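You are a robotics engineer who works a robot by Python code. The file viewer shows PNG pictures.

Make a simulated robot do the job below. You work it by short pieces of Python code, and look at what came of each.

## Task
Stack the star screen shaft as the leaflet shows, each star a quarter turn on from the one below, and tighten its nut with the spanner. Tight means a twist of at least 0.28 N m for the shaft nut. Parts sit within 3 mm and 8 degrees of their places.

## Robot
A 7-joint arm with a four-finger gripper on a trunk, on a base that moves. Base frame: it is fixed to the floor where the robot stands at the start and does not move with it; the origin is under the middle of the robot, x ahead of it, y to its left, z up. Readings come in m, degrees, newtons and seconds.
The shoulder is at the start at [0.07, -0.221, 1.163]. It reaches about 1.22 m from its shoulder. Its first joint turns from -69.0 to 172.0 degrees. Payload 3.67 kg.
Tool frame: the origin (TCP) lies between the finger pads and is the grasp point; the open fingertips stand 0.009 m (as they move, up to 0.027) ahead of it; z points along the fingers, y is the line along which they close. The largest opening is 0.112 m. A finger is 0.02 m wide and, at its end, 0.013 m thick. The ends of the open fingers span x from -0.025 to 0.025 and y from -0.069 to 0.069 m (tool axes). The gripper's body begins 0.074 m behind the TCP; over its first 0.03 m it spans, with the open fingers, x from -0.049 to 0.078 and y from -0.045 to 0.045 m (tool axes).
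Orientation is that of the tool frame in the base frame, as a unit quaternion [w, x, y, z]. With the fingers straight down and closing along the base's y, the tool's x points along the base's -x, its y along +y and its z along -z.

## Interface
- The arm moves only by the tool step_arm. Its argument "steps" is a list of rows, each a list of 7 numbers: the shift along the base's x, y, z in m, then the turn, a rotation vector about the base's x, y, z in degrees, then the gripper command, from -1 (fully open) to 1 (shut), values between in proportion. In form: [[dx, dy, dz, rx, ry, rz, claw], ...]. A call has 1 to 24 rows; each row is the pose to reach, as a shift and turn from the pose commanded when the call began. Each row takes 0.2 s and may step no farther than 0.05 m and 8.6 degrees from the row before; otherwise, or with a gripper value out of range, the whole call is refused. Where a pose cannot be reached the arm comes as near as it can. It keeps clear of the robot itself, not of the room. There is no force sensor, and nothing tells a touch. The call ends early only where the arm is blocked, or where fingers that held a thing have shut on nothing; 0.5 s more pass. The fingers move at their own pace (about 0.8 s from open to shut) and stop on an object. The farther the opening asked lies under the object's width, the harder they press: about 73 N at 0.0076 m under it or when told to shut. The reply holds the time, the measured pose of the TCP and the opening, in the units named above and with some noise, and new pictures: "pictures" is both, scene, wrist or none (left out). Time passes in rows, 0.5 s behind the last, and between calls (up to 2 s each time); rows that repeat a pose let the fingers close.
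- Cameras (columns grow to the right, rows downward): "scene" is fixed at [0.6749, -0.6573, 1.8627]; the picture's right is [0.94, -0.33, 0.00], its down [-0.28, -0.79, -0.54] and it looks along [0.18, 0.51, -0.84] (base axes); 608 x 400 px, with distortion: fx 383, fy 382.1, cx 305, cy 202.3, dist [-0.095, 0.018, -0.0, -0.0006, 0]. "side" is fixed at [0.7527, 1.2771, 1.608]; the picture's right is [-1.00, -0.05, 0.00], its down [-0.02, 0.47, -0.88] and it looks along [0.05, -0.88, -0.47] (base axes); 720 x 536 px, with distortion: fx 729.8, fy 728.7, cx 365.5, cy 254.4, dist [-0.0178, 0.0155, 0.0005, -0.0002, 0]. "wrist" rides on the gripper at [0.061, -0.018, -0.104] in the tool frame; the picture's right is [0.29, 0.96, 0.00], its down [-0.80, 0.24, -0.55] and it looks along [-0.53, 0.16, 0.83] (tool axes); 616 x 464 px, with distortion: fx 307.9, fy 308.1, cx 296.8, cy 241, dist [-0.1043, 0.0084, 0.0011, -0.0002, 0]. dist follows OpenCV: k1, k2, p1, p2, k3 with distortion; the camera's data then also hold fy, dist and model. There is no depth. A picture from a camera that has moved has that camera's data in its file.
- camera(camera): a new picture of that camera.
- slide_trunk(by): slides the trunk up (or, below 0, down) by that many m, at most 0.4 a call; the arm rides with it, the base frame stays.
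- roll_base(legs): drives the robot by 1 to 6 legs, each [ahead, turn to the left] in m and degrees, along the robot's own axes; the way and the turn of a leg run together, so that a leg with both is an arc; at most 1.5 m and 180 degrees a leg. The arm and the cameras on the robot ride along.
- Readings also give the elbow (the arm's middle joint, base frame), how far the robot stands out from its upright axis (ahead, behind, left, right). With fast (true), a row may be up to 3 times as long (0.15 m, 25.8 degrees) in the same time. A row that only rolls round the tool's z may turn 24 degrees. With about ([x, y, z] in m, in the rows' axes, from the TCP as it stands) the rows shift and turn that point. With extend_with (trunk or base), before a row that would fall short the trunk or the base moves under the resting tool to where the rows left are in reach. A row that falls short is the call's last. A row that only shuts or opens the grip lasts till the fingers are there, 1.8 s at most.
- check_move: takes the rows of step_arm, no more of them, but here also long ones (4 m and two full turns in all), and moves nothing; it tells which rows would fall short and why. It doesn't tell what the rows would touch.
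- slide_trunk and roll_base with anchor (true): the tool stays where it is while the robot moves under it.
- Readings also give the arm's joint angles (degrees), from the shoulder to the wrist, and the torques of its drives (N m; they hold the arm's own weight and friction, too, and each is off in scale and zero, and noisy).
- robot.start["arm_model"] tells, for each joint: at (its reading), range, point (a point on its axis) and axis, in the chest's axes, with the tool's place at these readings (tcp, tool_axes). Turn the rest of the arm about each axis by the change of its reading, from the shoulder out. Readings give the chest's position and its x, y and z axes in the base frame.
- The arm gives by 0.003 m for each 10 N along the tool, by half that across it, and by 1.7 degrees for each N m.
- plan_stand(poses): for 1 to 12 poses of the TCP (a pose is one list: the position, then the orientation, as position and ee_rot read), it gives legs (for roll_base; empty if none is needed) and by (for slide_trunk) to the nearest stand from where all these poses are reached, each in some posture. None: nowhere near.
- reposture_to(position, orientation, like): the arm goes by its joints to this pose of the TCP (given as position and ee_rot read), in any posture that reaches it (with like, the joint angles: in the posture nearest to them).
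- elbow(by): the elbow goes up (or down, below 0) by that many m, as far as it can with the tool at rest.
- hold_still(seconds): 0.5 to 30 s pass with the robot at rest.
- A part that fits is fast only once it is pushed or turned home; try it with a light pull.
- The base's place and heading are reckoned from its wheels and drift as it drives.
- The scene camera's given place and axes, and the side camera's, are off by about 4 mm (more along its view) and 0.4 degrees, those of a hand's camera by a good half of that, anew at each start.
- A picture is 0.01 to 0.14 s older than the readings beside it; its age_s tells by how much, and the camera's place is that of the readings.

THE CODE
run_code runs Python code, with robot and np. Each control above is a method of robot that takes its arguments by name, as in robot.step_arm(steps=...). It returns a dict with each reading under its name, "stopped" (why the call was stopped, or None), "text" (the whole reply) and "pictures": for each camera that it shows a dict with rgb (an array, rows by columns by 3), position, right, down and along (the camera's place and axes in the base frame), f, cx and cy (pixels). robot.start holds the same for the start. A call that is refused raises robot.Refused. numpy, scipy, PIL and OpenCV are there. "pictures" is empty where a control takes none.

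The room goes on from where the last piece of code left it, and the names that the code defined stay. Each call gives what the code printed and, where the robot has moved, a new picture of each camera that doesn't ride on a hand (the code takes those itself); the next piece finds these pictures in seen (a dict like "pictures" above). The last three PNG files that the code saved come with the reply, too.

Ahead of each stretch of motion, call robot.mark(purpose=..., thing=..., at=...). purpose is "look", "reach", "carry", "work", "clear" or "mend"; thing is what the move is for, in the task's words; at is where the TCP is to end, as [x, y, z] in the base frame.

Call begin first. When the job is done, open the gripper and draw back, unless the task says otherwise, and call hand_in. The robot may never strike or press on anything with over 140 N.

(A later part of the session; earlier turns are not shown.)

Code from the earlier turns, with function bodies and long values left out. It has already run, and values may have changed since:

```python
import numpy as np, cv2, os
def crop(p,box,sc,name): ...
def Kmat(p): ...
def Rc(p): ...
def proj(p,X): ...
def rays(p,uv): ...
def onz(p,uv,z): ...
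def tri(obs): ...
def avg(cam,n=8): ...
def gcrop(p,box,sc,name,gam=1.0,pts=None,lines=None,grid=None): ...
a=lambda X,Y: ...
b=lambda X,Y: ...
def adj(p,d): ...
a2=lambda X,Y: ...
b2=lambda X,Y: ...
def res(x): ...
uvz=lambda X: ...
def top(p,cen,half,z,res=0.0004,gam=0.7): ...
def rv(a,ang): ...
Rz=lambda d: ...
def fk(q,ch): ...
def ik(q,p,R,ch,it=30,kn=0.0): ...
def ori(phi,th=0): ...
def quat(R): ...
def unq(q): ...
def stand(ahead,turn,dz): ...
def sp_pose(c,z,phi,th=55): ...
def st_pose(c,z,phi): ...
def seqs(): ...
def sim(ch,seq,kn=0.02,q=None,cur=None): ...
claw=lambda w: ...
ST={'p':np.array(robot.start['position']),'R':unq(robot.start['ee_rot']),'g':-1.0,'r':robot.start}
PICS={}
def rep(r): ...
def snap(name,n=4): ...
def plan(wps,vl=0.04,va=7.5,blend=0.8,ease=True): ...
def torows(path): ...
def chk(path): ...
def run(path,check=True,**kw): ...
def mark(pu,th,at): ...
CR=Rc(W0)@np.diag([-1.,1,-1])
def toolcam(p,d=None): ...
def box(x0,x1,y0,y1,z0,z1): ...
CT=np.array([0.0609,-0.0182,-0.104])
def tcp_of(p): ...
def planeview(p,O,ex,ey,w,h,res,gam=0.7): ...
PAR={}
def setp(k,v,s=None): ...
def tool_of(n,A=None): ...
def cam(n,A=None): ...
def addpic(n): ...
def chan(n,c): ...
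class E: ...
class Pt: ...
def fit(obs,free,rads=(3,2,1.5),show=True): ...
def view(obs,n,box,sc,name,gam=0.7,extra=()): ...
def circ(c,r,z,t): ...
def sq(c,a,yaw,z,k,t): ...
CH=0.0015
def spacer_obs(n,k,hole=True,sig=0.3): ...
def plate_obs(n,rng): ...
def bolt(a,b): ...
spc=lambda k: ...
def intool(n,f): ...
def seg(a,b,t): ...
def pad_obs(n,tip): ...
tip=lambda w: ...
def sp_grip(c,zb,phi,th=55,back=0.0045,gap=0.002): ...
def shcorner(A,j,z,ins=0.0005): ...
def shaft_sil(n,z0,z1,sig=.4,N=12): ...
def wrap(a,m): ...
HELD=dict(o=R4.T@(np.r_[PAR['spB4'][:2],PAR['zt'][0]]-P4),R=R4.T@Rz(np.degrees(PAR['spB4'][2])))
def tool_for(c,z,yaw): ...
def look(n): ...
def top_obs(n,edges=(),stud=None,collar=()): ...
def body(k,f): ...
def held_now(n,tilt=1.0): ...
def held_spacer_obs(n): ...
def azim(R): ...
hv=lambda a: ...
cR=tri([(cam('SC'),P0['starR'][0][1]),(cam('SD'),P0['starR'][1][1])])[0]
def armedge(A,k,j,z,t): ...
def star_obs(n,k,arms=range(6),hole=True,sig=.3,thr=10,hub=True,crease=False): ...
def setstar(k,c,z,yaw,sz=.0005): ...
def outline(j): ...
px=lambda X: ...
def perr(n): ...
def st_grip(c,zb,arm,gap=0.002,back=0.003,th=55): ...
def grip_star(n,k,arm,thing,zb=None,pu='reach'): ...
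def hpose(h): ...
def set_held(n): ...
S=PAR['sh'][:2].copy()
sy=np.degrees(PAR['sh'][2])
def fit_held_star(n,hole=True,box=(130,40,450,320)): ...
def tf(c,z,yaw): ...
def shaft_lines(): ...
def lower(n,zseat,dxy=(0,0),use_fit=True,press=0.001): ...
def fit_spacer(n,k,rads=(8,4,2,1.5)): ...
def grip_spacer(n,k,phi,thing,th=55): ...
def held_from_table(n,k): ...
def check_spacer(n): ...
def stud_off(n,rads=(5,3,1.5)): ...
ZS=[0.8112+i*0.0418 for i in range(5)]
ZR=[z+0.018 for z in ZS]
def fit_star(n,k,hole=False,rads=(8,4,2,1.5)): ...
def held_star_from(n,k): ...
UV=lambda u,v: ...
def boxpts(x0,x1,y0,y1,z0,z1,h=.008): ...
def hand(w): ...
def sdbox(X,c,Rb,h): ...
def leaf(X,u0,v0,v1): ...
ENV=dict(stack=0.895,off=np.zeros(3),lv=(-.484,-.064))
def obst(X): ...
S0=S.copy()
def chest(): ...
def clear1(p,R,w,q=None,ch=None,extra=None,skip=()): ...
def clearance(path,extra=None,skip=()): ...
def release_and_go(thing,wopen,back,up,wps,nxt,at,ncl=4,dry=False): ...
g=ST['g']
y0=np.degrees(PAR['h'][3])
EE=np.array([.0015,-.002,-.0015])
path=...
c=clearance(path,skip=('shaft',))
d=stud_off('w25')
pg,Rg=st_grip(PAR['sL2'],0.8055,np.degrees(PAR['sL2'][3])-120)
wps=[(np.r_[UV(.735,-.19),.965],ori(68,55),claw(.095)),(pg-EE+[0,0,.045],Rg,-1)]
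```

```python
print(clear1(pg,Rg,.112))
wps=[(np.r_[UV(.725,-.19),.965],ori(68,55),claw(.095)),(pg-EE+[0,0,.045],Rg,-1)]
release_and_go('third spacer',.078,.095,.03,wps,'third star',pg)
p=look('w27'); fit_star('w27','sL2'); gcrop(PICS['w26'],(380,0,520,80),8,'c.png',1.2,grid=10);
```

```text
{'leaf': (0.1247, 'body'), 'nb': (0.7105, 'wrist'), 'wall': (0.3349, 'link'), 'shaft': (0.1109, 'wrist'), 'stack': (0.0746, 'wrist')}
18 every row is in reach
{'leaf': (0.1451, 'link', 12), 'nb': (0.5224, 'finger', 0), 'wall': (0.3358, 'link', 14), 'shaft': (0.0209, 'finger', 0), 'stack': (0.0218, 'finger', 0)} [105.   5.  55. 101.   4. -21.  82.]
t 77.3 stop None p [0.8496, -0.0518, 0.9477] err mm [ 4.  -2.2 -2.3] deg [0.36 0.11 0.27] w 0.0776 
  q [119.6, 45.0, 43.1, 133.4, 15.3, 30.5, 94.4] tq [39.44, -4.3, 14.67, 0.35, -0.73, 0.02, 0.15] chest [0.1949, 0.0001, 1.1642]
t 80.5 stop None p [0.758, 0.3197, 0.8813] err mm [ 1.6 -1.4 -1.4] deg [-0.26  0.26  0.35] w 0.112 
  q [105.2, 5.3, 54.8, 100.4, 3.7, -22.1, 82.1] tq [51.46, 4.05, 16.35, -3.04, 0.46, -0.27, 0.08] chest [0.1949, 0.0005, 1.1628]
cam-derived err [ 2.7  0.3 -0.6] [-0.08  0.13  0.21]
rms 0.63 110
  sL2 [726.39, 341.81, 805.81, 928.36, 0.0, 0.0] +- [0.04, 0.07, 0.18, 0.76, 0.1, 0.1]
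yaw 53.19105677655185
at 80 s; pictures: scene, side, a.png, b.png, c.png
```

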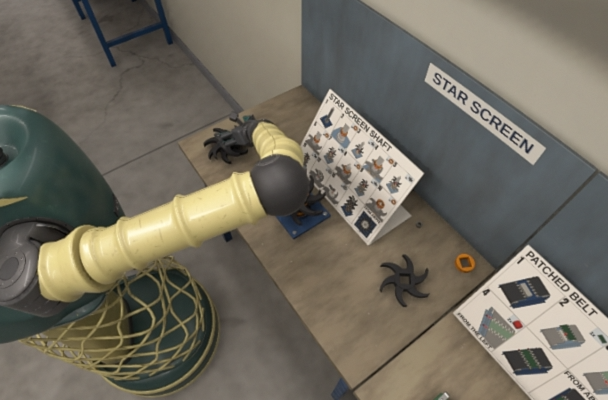

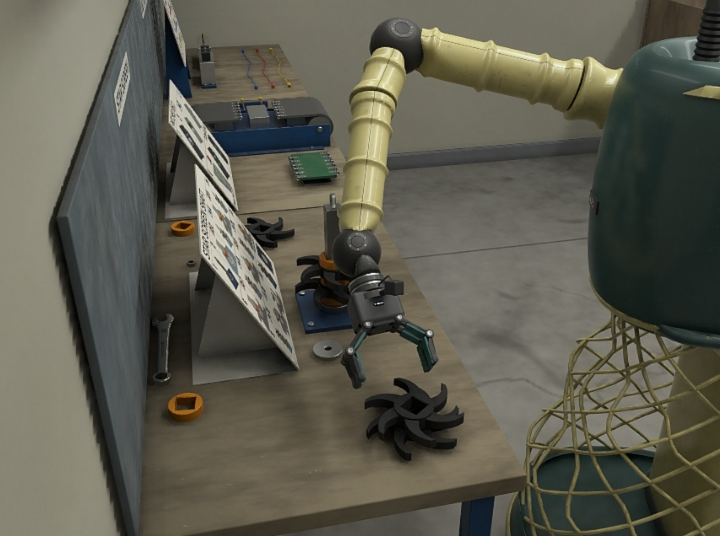

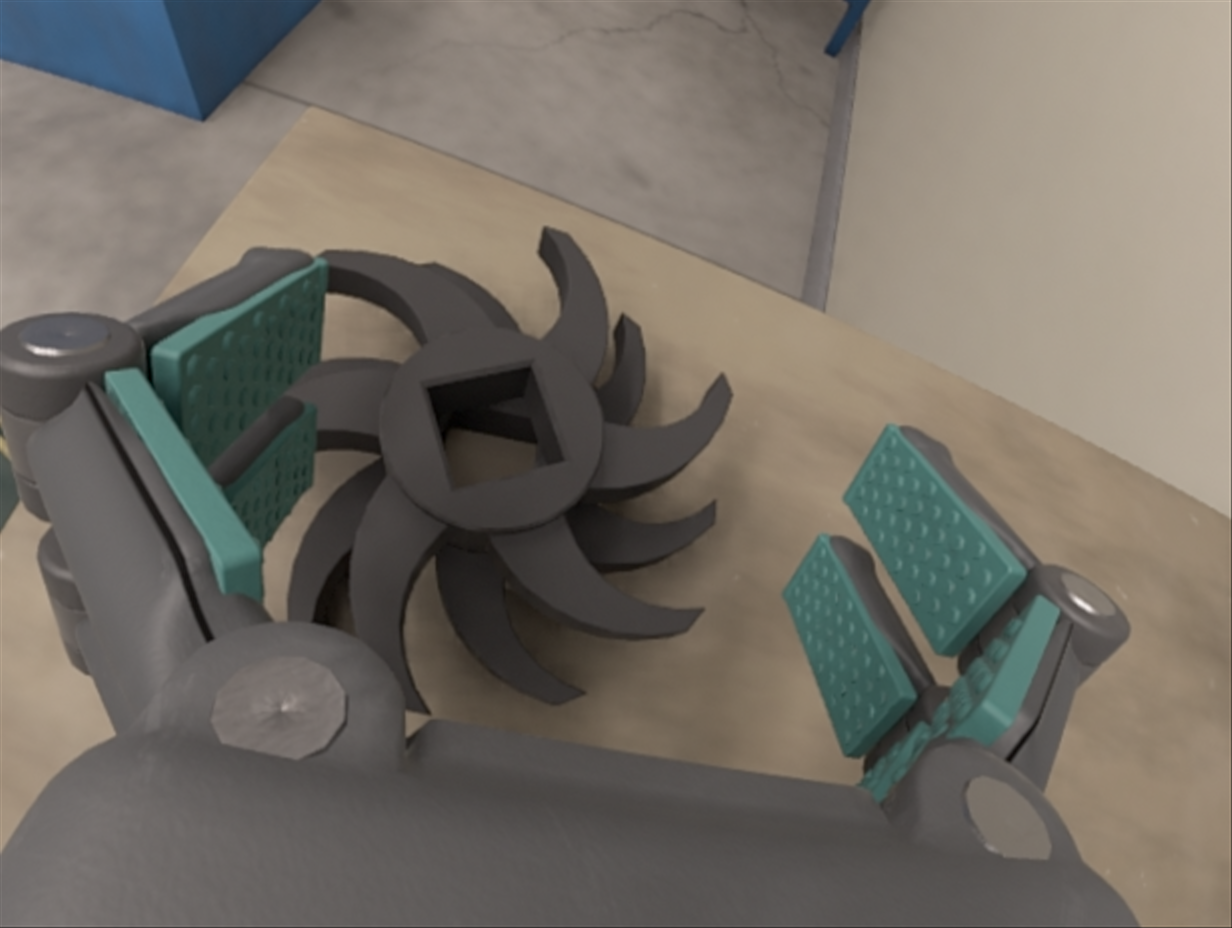

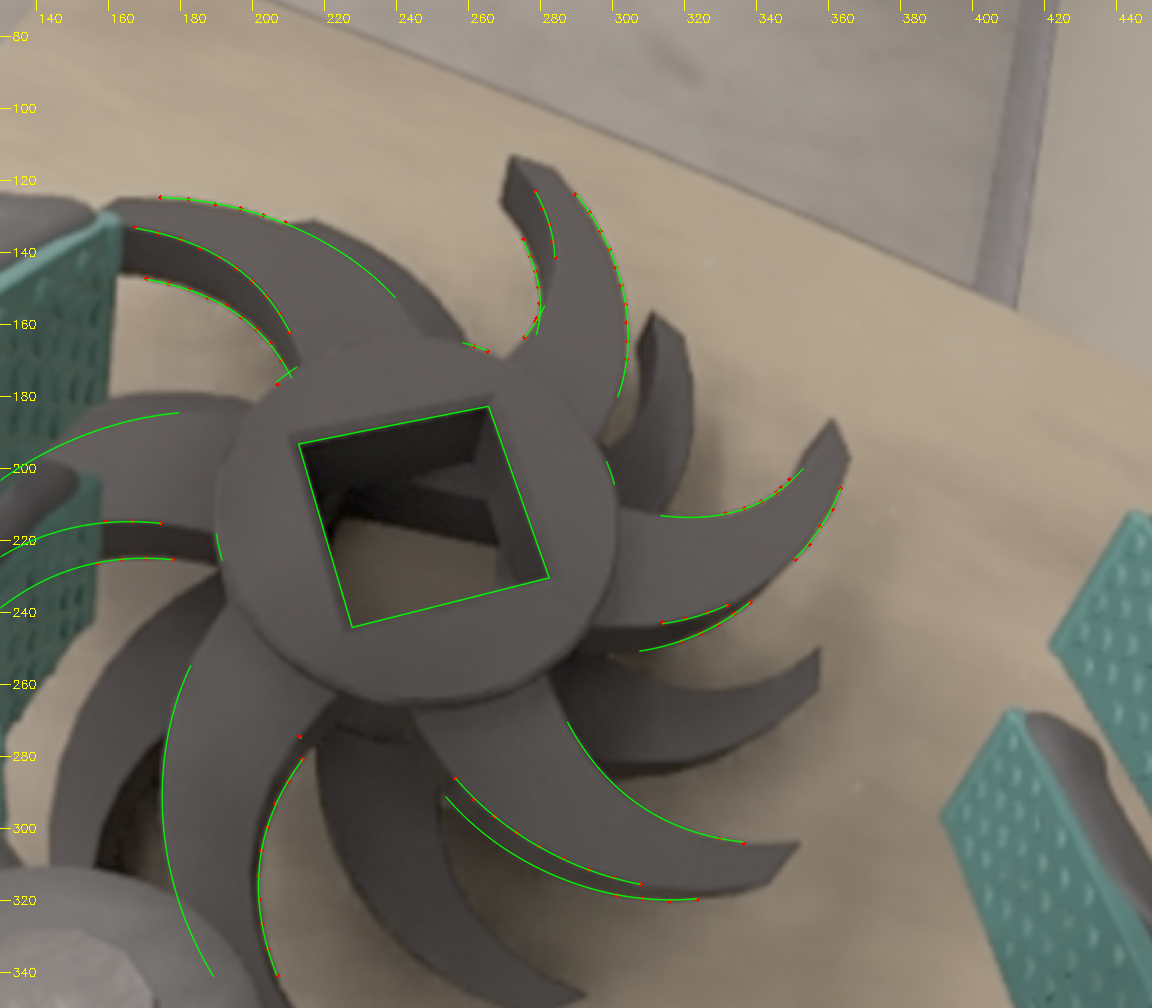

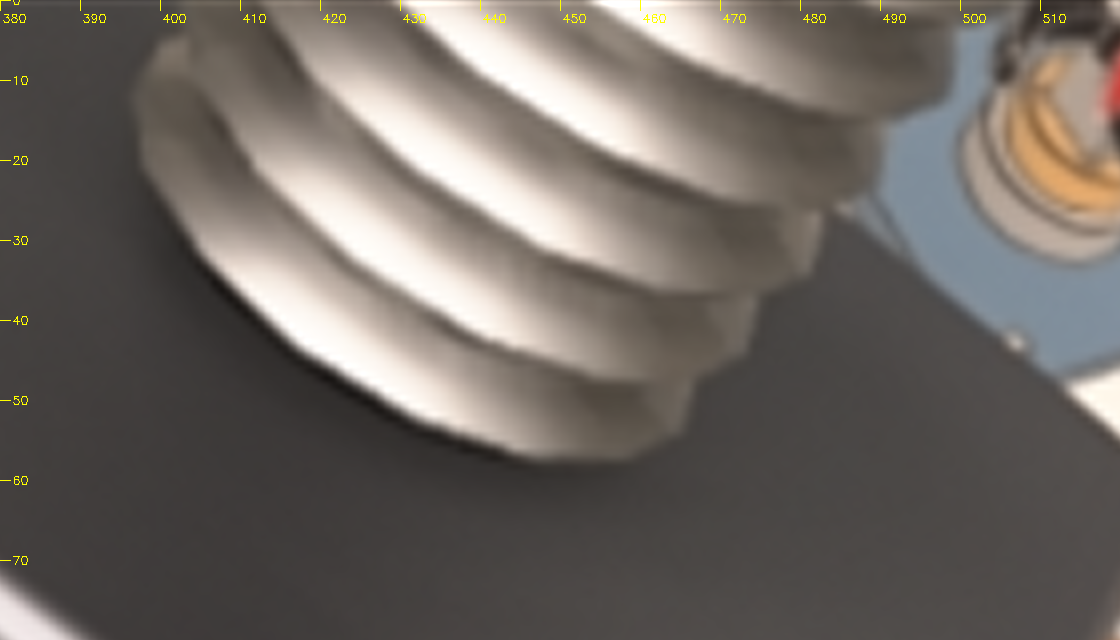

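```python
grip_star('w27','sL2',-67,'third star',0.8052); p=look('w28'); held_star_from('w28','sL2')
assert abs(ST['r']['gripper_width']-.101)<.0015 and np.linalg.norm(HELD['o']-[-0.0077,-0.0223,0.0459])<.004 and np.abs(PAR['h'][4:]).max()<.02
g=ST['g']; y0=np.degrees(PAR['h'][3])
mark('carry','third star',tool_for(S,ZR[2],sy)[0])
path=plan([(*tf(PAR['h'],0.84,y0),g,.02),(*tf(UV(.81,-.05),1.06,sy+14),g),(*tf(S,1.068,sy),g,.035),(*tf(S,1.025,sy),g,.015)]); print(len(path)); c=clearance(path); assert min(v[0] for v in c.values())>.012
run(path); p=look('w29'); oh=fit_held_star('w29',False); d=stud_off('w29')
```

```text
t 82.6 stop None p [0.7563, 0.3164, 0.8357] err mm [ 0.4 -3.9 -0.9] deg [-0.03  0.31 -0.17] w 0.1013 
  q [101.2, 5.2, 53.7, 99.3, 3.2, -20.2, 79.4] tq [50.32, 1.95, 17.28, -1.48, 0.58, -0.27, 0.24] chest [0.1948, 0.0002, 1.1628]
cam-derived err [ 2.2 -2.5 -0.1] [-0.12  0.22 -0.07]
rms 0.73 120
  h [723.62, 341.72, 805.59, 936.09, -1.64, 0.78] +- [0.04, 0.07, 0.12, 0.79, 1.13, 1.11]
[-0.0049 -0.0224  0.0468]
20
{'leaf': (0.1301, 'body', 0), 'nb': (0.4911, 'body', 19), 'wall': (0.3134, 'finger', 17), 'shaft': (0.0206, 'finger', 19), 'stack': (0.0797, 'wrist', 0)} [134.  40.  35. 116.   8. -18.  92.]
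t 87.1 stop None p [0.9006, -0.0554, 1.0563] err mm [ 0.6 -4.6 -1. ] deg [-0.05 -0.06 -0.15] w 0.1013 
  q [133.8, 40.4, 35.2, 116.0, 7.5, -18.9, 92.8] tq [42.35, -5.66, 16.68, -7.17, 0.6, 0.0, 0.1] chest [0.1944, 0.0003, 1.1636]
cam-derived err [ 2.3 -3.6 -0.8] [-0.05 -0.16  0.14]
pred [ 889.5  -14.5 1025.7  285.1   -0.8   -2.8]
rms 0.88 139
  h [889.43, -14.4, 1025.55, 284.48, -0.65, -3.74] +- [0.03, 0.06, 0.1, 0.73, 1.04, 1.06]
stud offset mm [ 0.418  -0.1554] 35
at 87 s; pictures: scene, side, a.png, b.png, c.png
```

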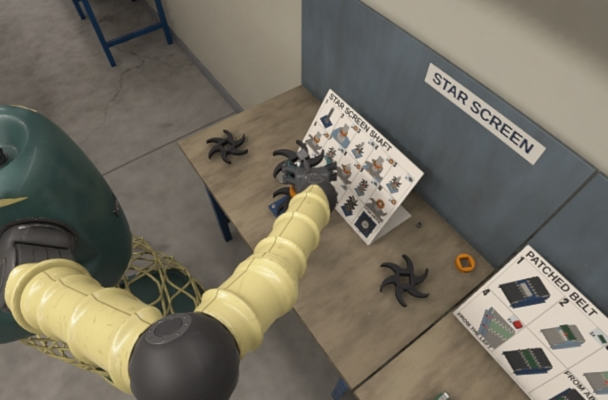

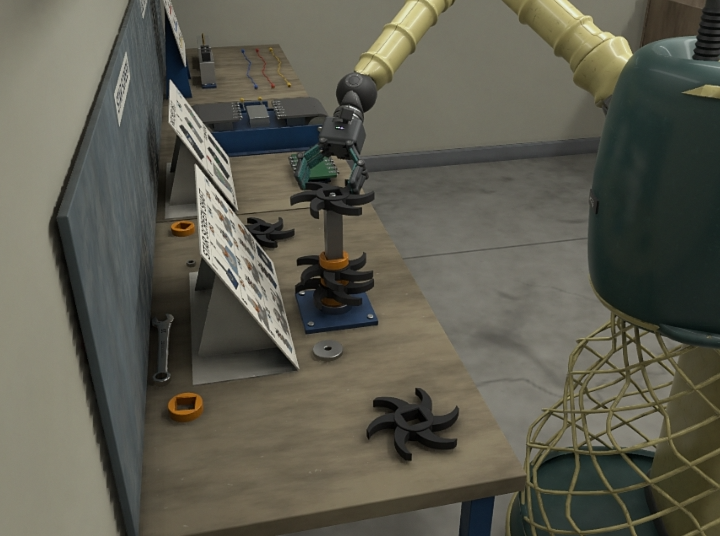

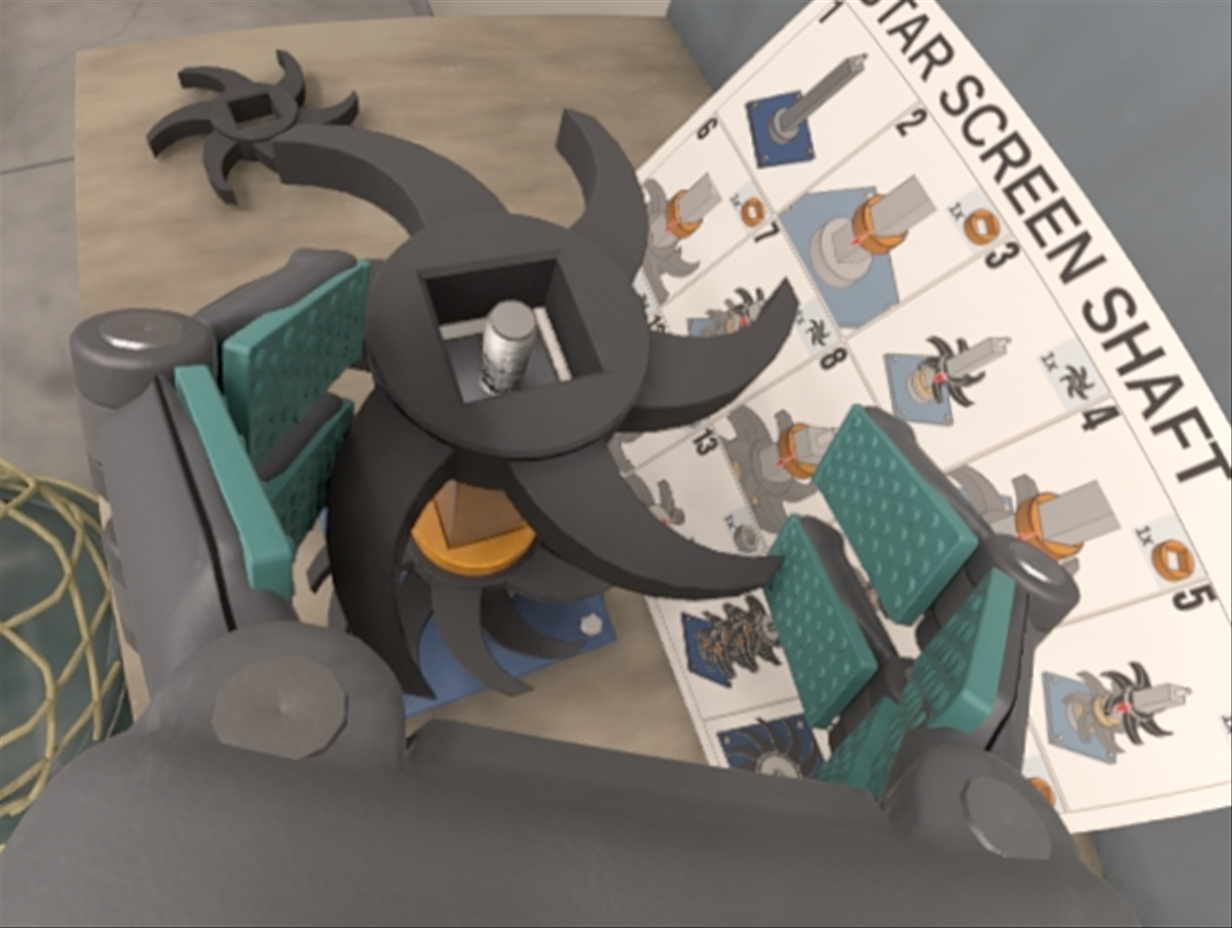

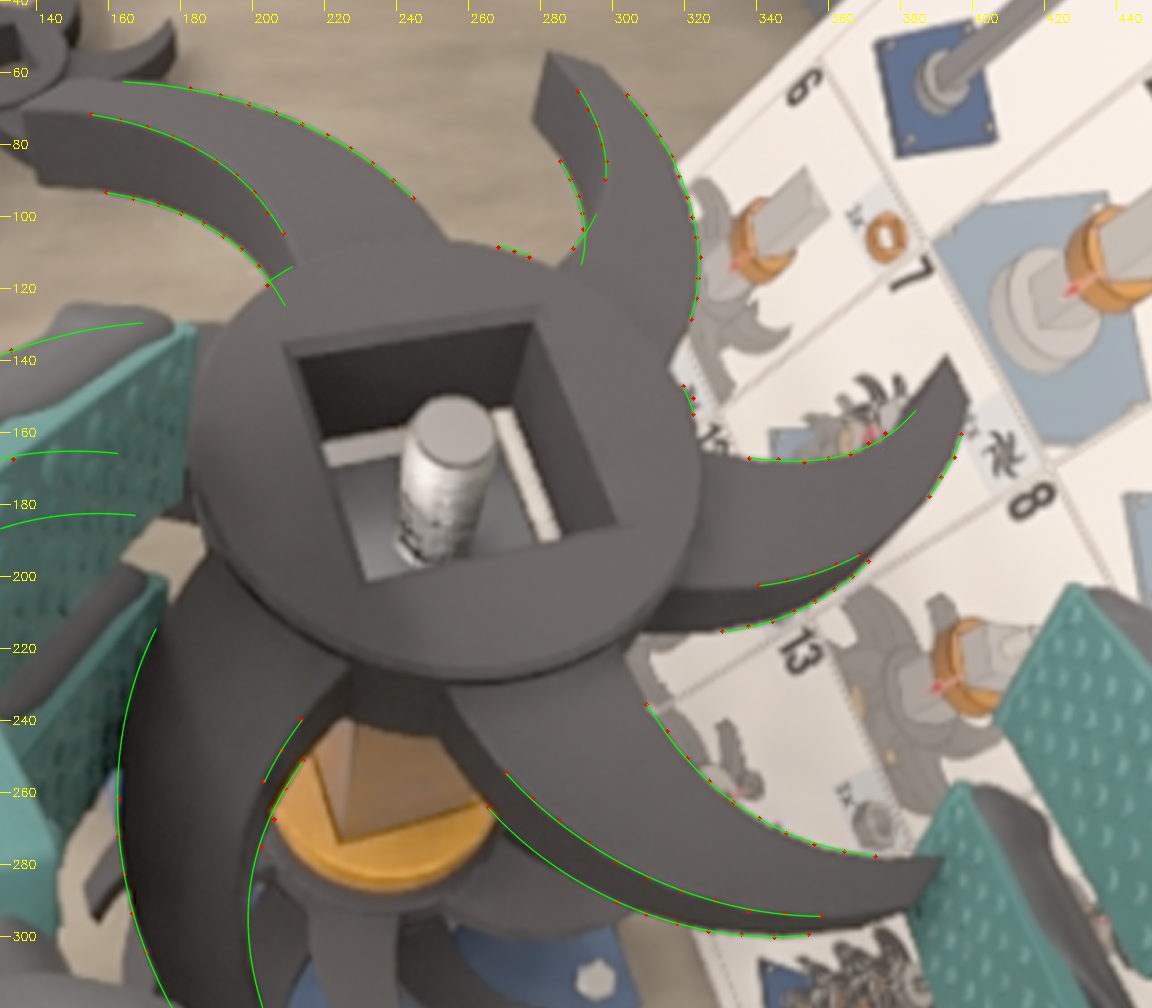

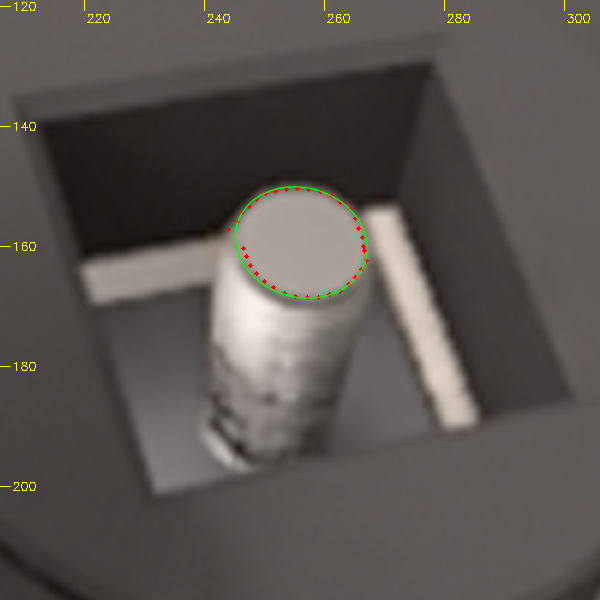

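```python
lower('w29',ZR[2],d); p=look('w30'); oh=fit_held_star('w30',False); ENV['stack']=0.937
for f in(10,16,22,28):
    pg,Rg=sp_grip(PAR['spD'],0.7815,f); print(f,clear1(pg,Rg,.078))
pg,Rg=sp_grip(PAR['spD'],0.7815,18)
wps=[(np.r_[UV(.93,-.60),.95],ori(38,55),claw(.08)),(pg-EE+[0,0,.05],Rg,claw(.078))]
full=release_and_go('third star',.112,.07,.025,wps,'fourth spacer',pg,dry=True)
```

```text
shift [-0.2321  1.3591 -0.0744] yaw 16.299630919435167 16.199226060096755
t 89.5 stop None p [0.9005, -0.0537, 0.9444] err mm [ 0.7 -4.2  0.9] deg [-0.14  0.13  0.07] w 0.1013 
  q [120.5, 41.7, 38.6, 115.0, 6.9, -13.2, 84.6] tq [44.49, -5.35, 16.72, -0.86, 0.52, -0.32, 0.27] chest [0.1944, -0.0001, 1.1636]
cam-derived err [ 1.9 -1.7  0.8] [-0.16  0.04  0.32]
pred [888.5 -11.3 913.3 285.9  -2.    3.5]
rms 0.81 90
  h [888.48, -11.23, 914.07, 286.33, 13.49, -1.53] +- [0.04, 0.08, 0.12, 0.96, 1.25, 1.49]
10 {'leaf': (0.1682, 'body'), 'nb': (0.0351, 'finger'), 'wall': (0.036, 'finger'), 'shaft': (0.3852, 'wrist'), 'stack': (0.327, 'wrist')}
16 {'leaf': (0.173, 'link'), 'nb': (0.035, 'finger'), 'wall': (0.0412, 'finger'), 'shaft': (0.4035, 'wrist'), 'stack': (0.3452, 'wrist')}
22 {'leaf': (0.1733, 'finger'), 'nb': (0.0309, 'body'), 'wall': (0.036, 'finger'), 'shaft': (0.4223, 'wrist'), 'stack': (0.364, 'wrist')}
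28 {'leaf': (0.1729, 'finger'), 'nb': (0.0192, 'body'), 'wall': (0.0311, 'finger'), 'shaft': (0.4414, 'wrist'), 'stack': (0.3831, 'wrist')}
19 every row is in reach
{'leaf': (0.0897, 'finger', 9), 'nb': (0.0414, 'body', 15), 'wall': (0.0404, 'finger', 15), 'shaft': (0.0528, 'finger', 0), 'stack': (0.0179, 'finger', 0)} [103.  30.  33.  59.  23.  -7. 104.]
at 90 s; pictures: scene, side, a.png, b.png
```

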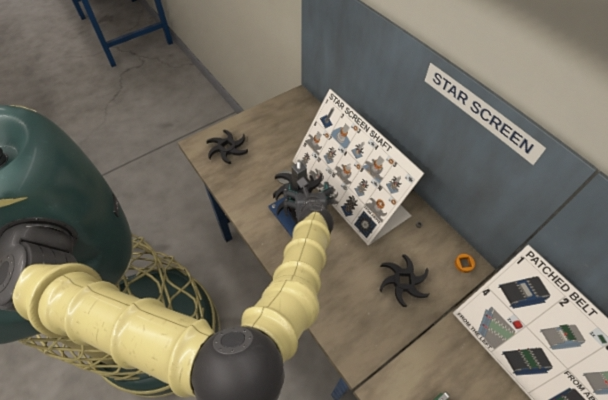

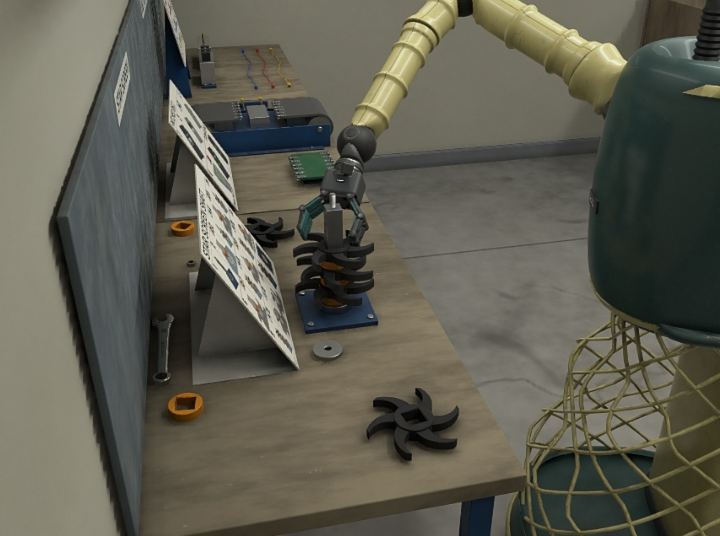

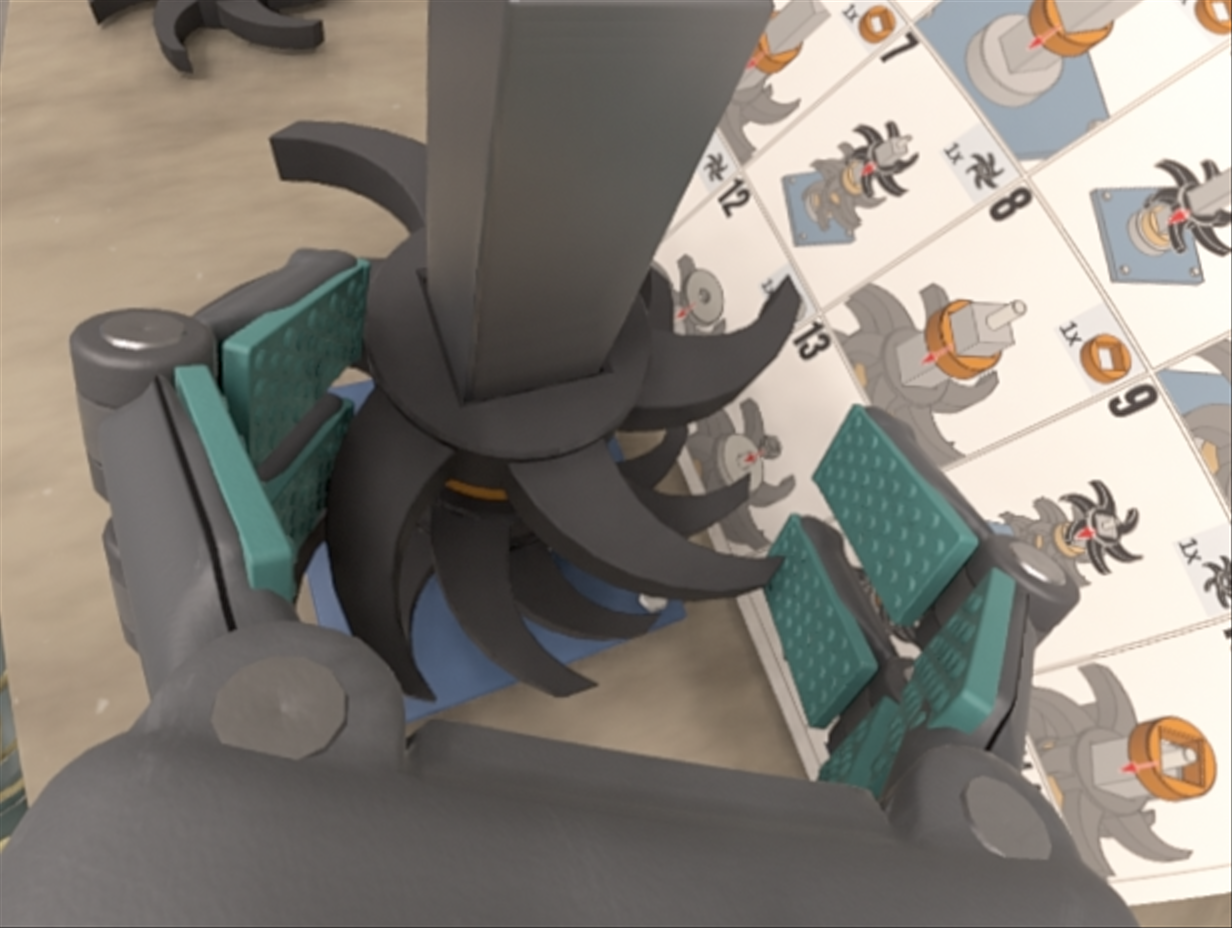

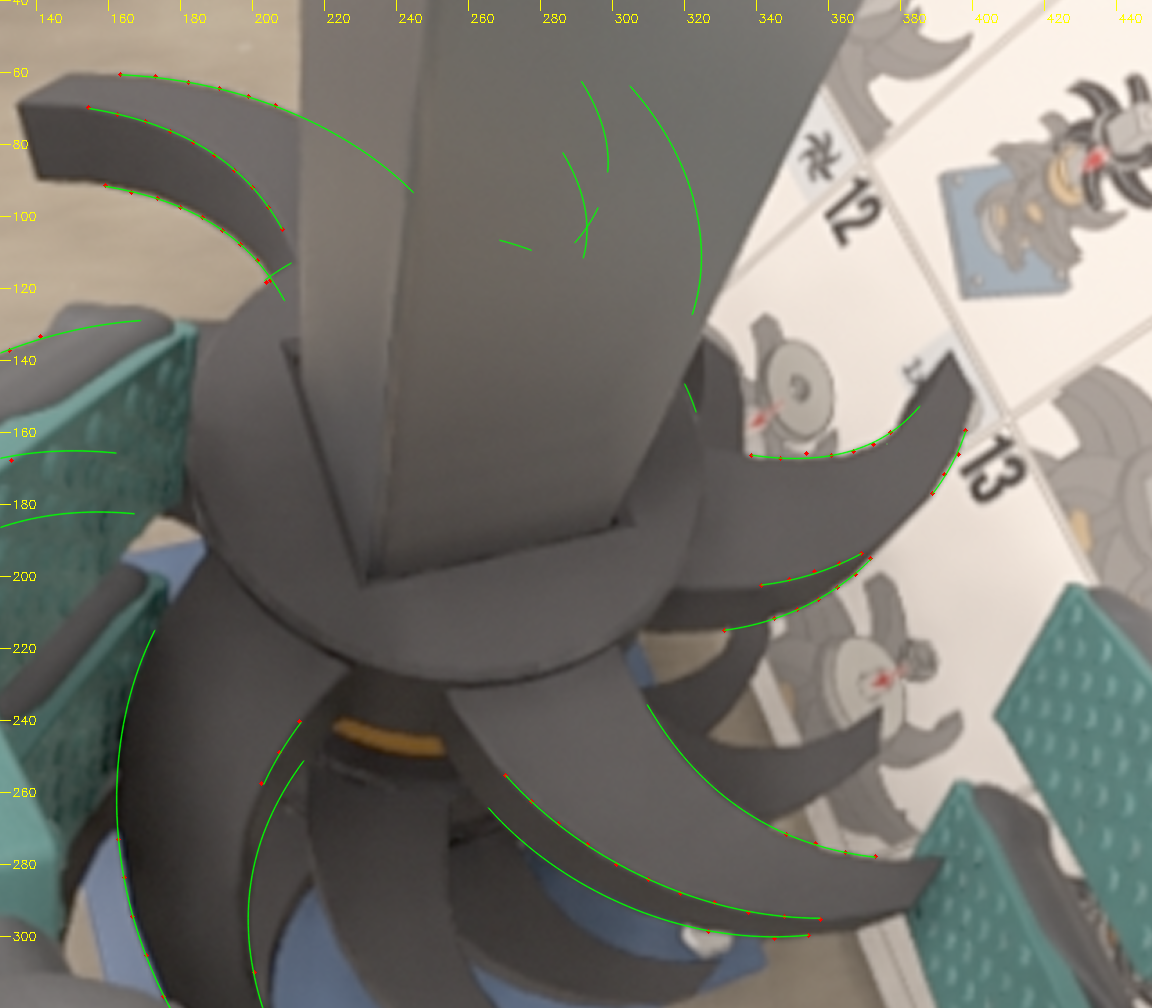

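```python
ZS=[0.8113+i*0.0422 for i in range(5)]; ZR=[z+0.018 for z in ZS]
release_and_go('third star',.112,.07,.025,wps,'fourth spacer',pg)
p=look('w31'); fit_spacer('w31','spD')
```

```text
19 every row is in reach
{'leaf': (0.0897, 'finger', 9), 'nb': (0.0414, 'body', 15), 'wall': (0.0404, 'finger', 15), 'shaft': (0.0528, 'finger', 0), 'stack': (0.0179, 'finger', 0)} [103.  30.  33.  59.  23.  -7. 104.]
t 91.0 stop None p [0.8886, -0.1049, 0.9608] err mm [ 1.9 -1.1 -2.3] deg [0.07 0.04 0.01] w 0.1118 
  q [125.3, 47.1, 34.6, 116.9, 2.9, -17.1, 86.5] tq [41.43, -7.07, 15.35, -2.77, 0.31, -0.28, 0.1] chest [0.1946, 0.0003, 1.1631]
t 94.5 stop None p [1.3051, -0.3618, 0.8688] err mm [-0.6 -1.5 -1.5] deg [ 0.31 -0.21 -0.08] w 0.0796 
  q [102.8, 30.1, 33.8, 58.9, 21.8, -6.6, 105.1] tq [61.53, -0.36, 10.96, -11.0, 0.05, 0.4, 0.04] chest [0.1947, 0.0001, 1.1632]
cam-derived err [ 1.3  0.4 -3.3] [ 0.14 -0.1   0.03]
rms 1.37 67
  spD [1310.99, -361.51, -240.7] +- [0.05, 0.04, 6.54]
yaw -13.791166077491539
at 95 s; pictures: scene, side, a.png, b.png
```

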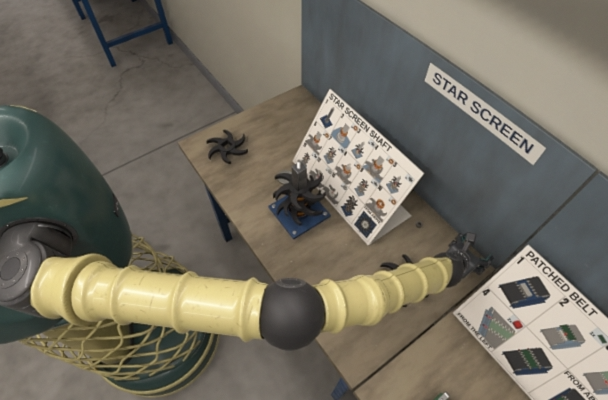

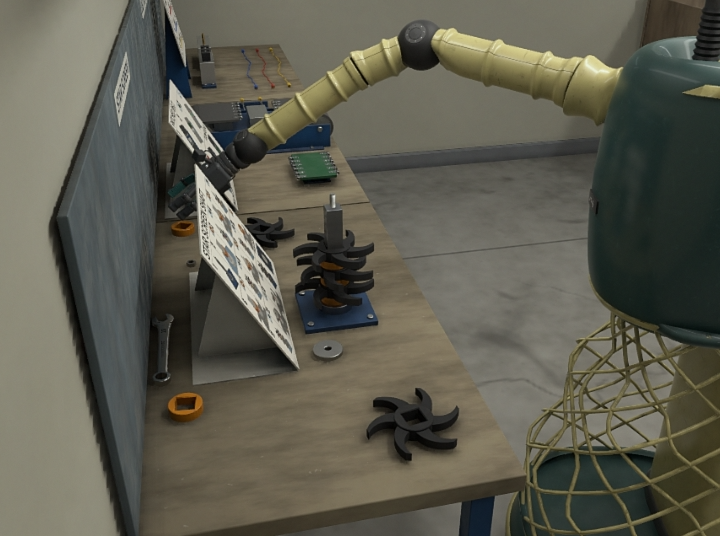

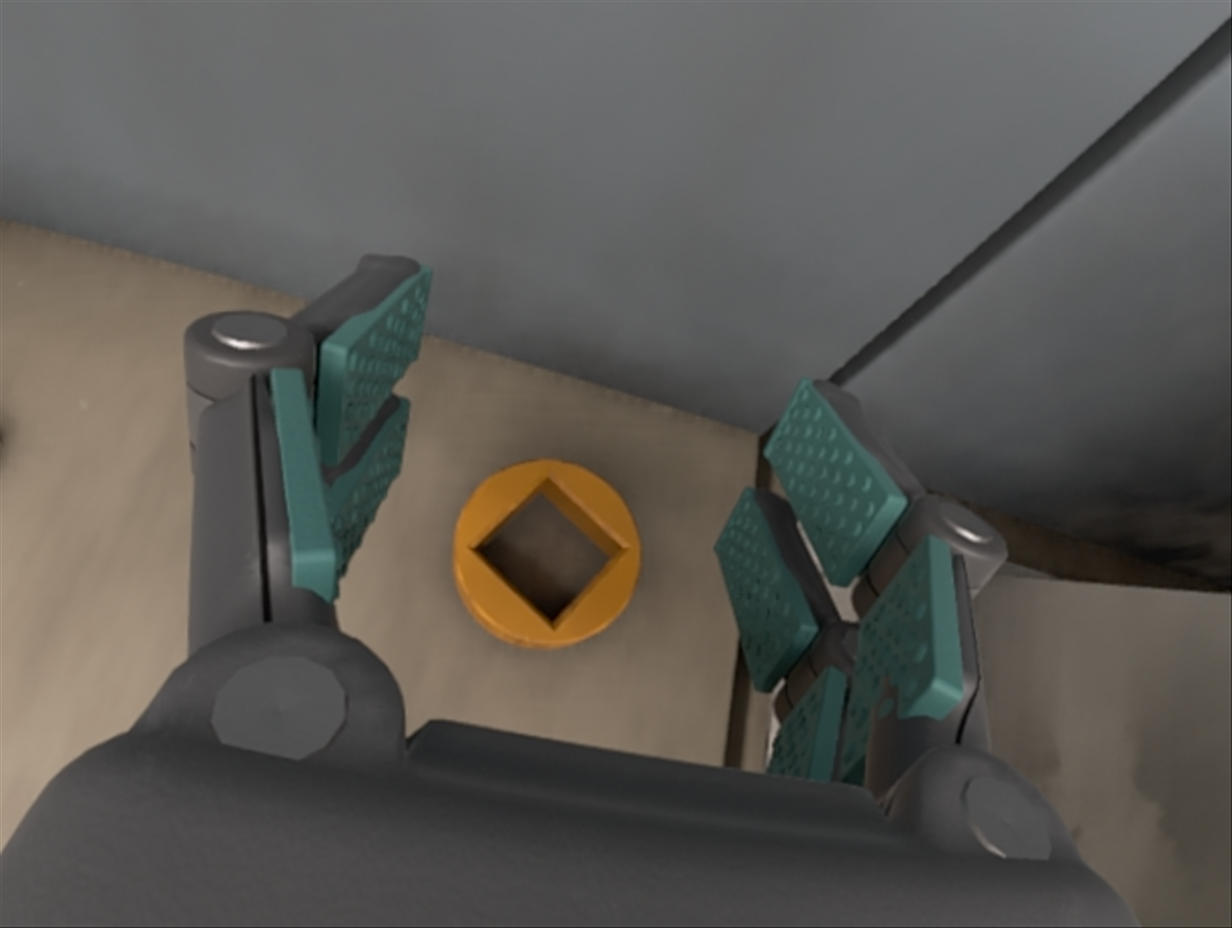

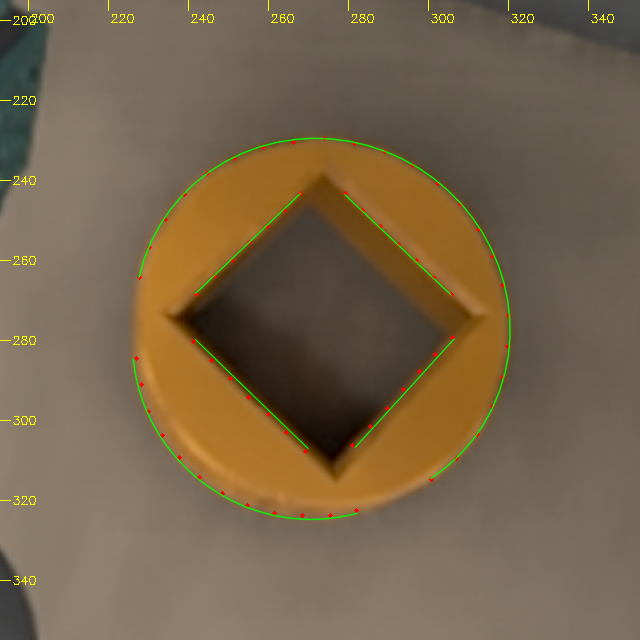

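```python
PAR['c_w31'][2]=0.0017
grip_spacer('w31','spD',18,'fourth spacer'); p=look('w32'); held_from_table('w32','spD')
assert abs(ST['r']['gripper_width']-.058)<.002
g=ST['g']; y0=np.degrees(PAR['h'][3])
mark('carry','fourth spacer',tool_for(S,ZS[3],sy)[0])
path=plan([(*tf(PAR['h'],0.815,y0),g,.022),(*tf(UV(.95,-.53),1.0,sy-8),g,.043),(*tf(UV(.885,-.35),1.064,sy),g,.043),(*tf(S,1.066,sy),g,.03),(*tf(S,1.025,sy),g,.015)]); print(len(path)); c=clearance(path,skip=('shaft',)); assert min(v[0] for v in c.values())>.02
run(path); p=look('w33'); check_spacer('w33'); d=stud_off('w33')
```

```text
t 96.6 stop None p [1.3077, -0.3633, 0.8189] err mm [ 0.2 -0.7 -1.5] deg [0.16 0.16 0.1 ] w 0.0578 
  q [97.4, 30.2, 37.5, 55.4, 21.6, -6.7, 102.2] tq [59.67, -0.46, 10.34, -9.72, 0.14, 0.31, 0.04] chest [0.1944, 0.0001, 1.1633]
cam-derived err [ 1.1 -0.4 -1.2] [-0.01  0.11  0.13]
rms 1.19 75
  h [1311.82, -361.85, 780.25, -238.13, -0.0, 0.01] +- [0.07, 0.03, 0.13, 4.32, 0.1, 0.1]
22
{'leaf': (0.062, 'finger', 7), 'nb': (0.0385, 'body', 0), 'wall': (0.0363, 'finger', 0), 'stack': (0.0929, 'finger', 21)} [138.  34.  36. 128.  19.  16. 105.]
t 101.4 stop None p [0.8857, -0.0161, 1.0657] err mm [ 0.7 -2.6  0.2] deg [ 0.   -0.08 -0.02] w 0.0578 
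  q [138.6, 33.7, 35.7, 127.8, 18.6, 15.2, 105.9] tq [40.08, -4.06, 12.75, -6.35, -0.21, 0.37, 0.33] chest [0.1936, -0.0004, 1.1622]
cam-derived err [ 1.9 -1.5 -0.6] [-0.06 -0.13  0.02]
pred [ 889.3  -12.4 1025.9  283.1   -1.1   -2.3]
rms 1.24 75
  h [888.95, -12.44, 1026.22, 271.77, -2.09, -1.27] +- [0.06, 0.04, 0.12, 4.86, 1.69, 1.68]
stud offset mm [0.2798 0.5919] 35
at 101 s; pictures: scene, side, a.png, b.png, c.png
```

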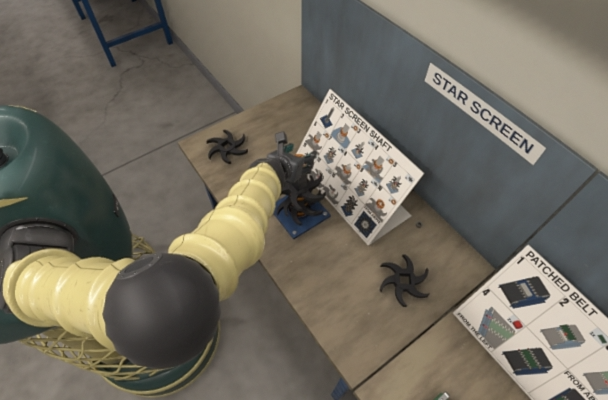

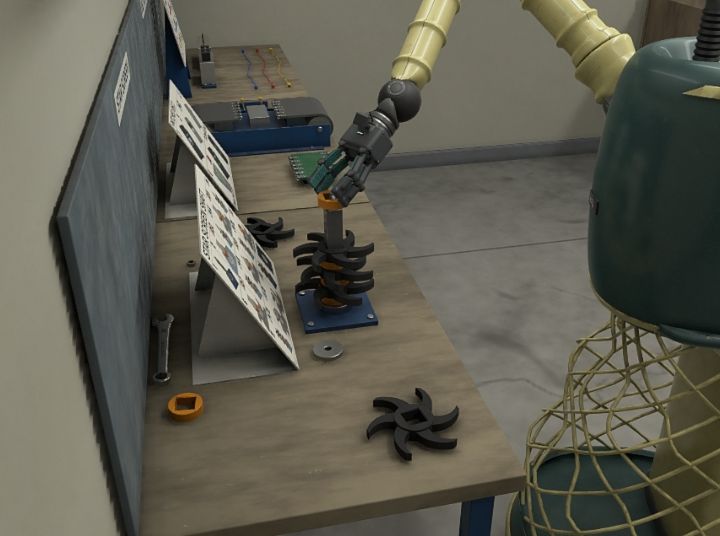

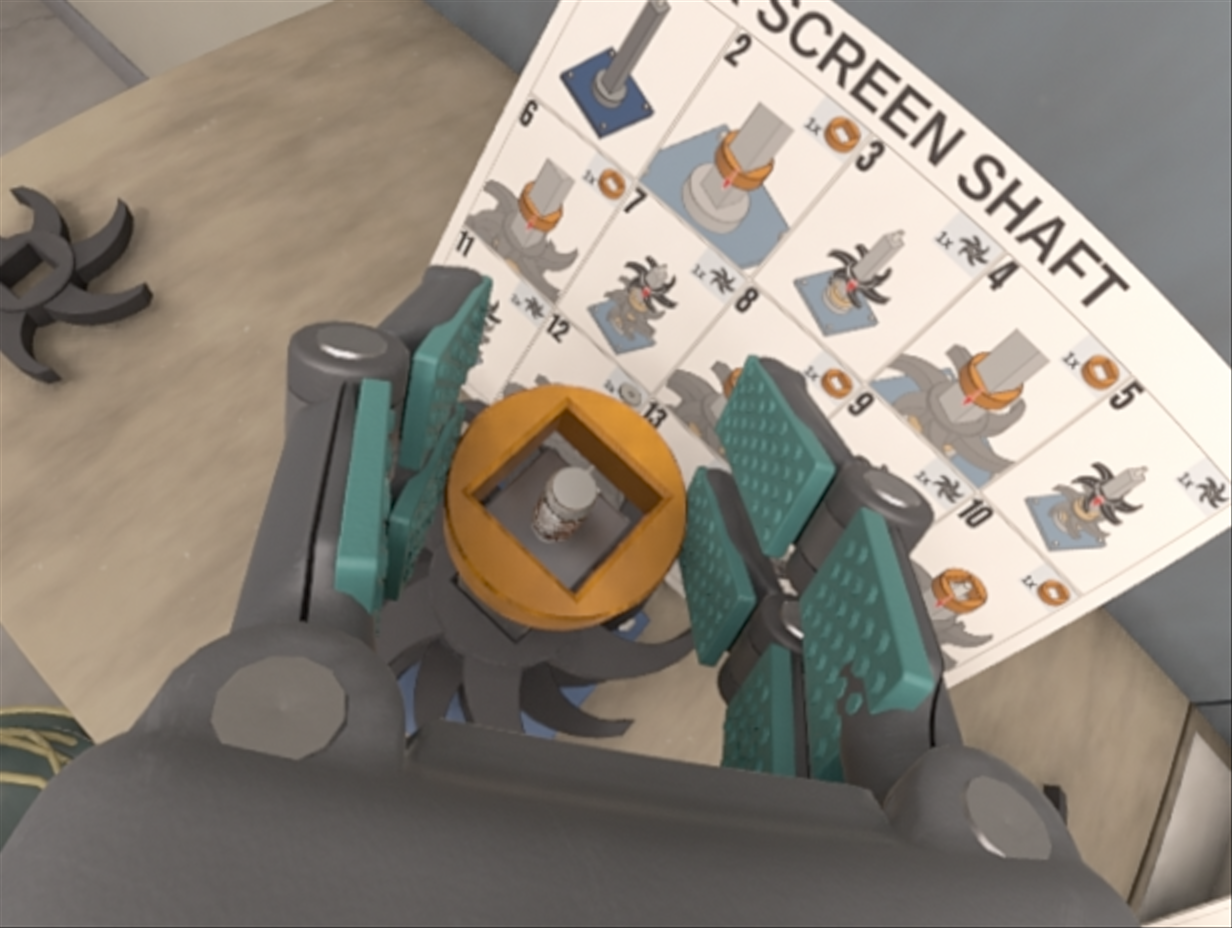

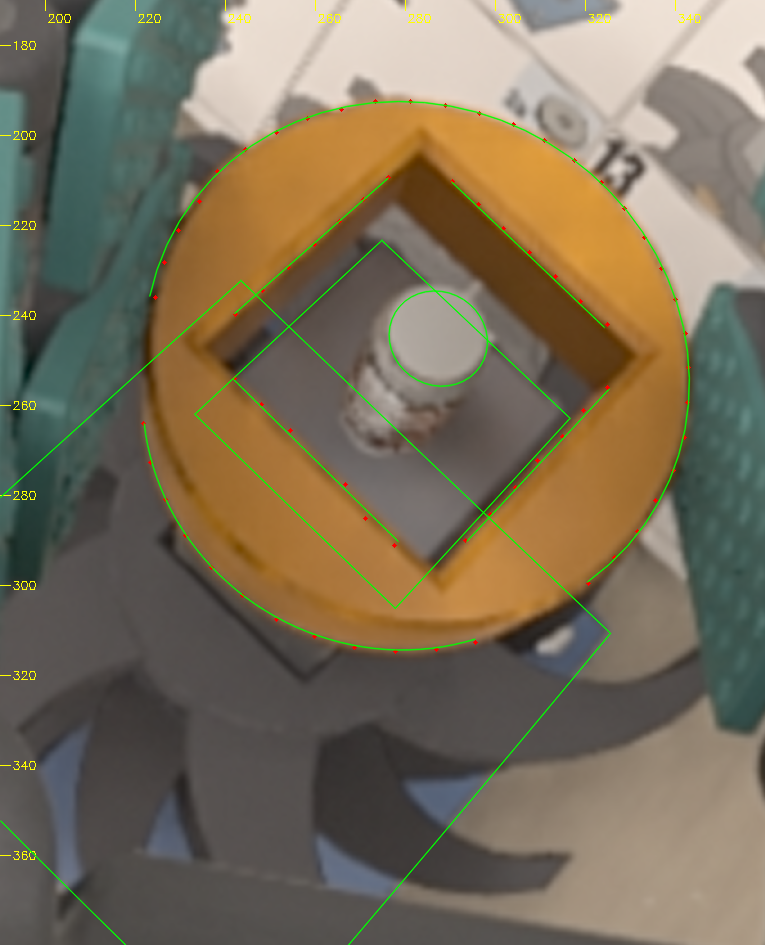

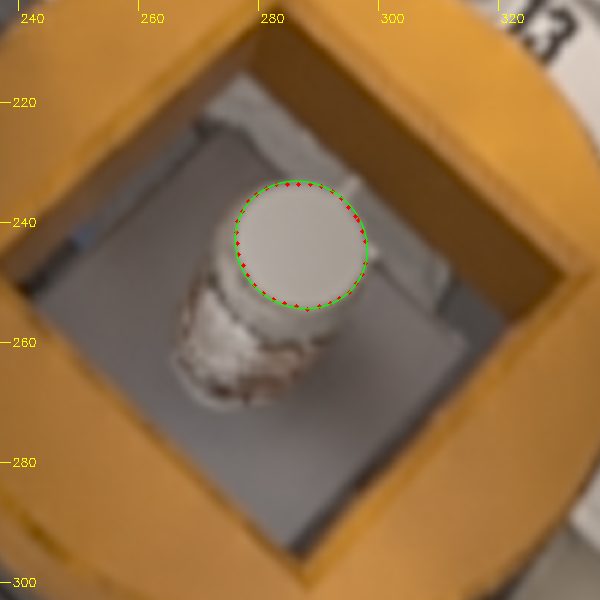

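```python
PAR['h'][3]=0.277
lower('w33',ZS[3],d); p=look('w34'); held_now('w34'); print(PAR['h']*1000)
PICS['SD2']=avg('side',6);PICS['SC2']=avg('scene',6)
setstar('sR1',cR+[0,.001,0],0.7818,66); o=star_obs('SC2','sR1',hole=False,sig=.5); fit(o,['sR1'],rads=(4,3,2,1.5)); print(np.degrees(PAR['sR1'][3]))
holel=lambda k:[body(k,lambda A,t:sq([0,0],A['std'][4],0,A['std'][1]-CH,j,t))(PAR,np.linspace(-1,1,3)) for j in range(4)]
view(o,'SC2',(370,245,440,315),9,'b.png',.6,extra=holel('sR1'))
setstar('sL1',[.7265,.340],0.7818,27); o=star_obs('SD2','sL1',hole=False,crease=True,sig=.5)+star_obs('w29','sL1',hole=False,crease=True); fit(o,['sL1'],rads=(4,3,2,1.5)); print(np.degrees(PAR['sL1'][3]))
view(o,'SD2',(355,375,470,470),7,'c.png',.6,extra=holel('sL1'));
```

```text
shift [ 0.1238  0.0967 -0.0029] yaw 15.870974487574449 16.199226060096763
t 103.7 stop None p [0.8865, -0.016, 0.9756] err mm [ 1.4 -2.6 -0.6] deg [ 0.02 -0.1   0.18] w 0.0578 
  q [125.8, 36.5, 39.2, 127.3, 10.5, 21.2, 104.4] tq [41.81, -4.07, 13.78, -2.85, -0.44, 0.49, 0.15] chest [0.1936, -0.0003, 1.1623]
cam-derived err [ 2.5 -1.  -0.2] [-0.07 -0.06  0.38]
[889.5382 -11.7671 937.243  288.9531  -0.1326   1.3173]
rms 0.31 139
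  sR1 [1105.95, -348.99, 781.82, 1153.32, -0.0, -0.0] +- [0.28, 0.24, 0.5, 2.97, 0.1, 0.1]
66.080286908365
rms 0.49 308
  sL1 [725.29, 339.43, 781.1, 462.35, -0.01, -0.02] +- [0.06, 0.07, 0.06, 0.96, 0.1, 0.1]
26.49049677759473
at 104 s; pictures: scene, side, a.png, b.png, c.png
```

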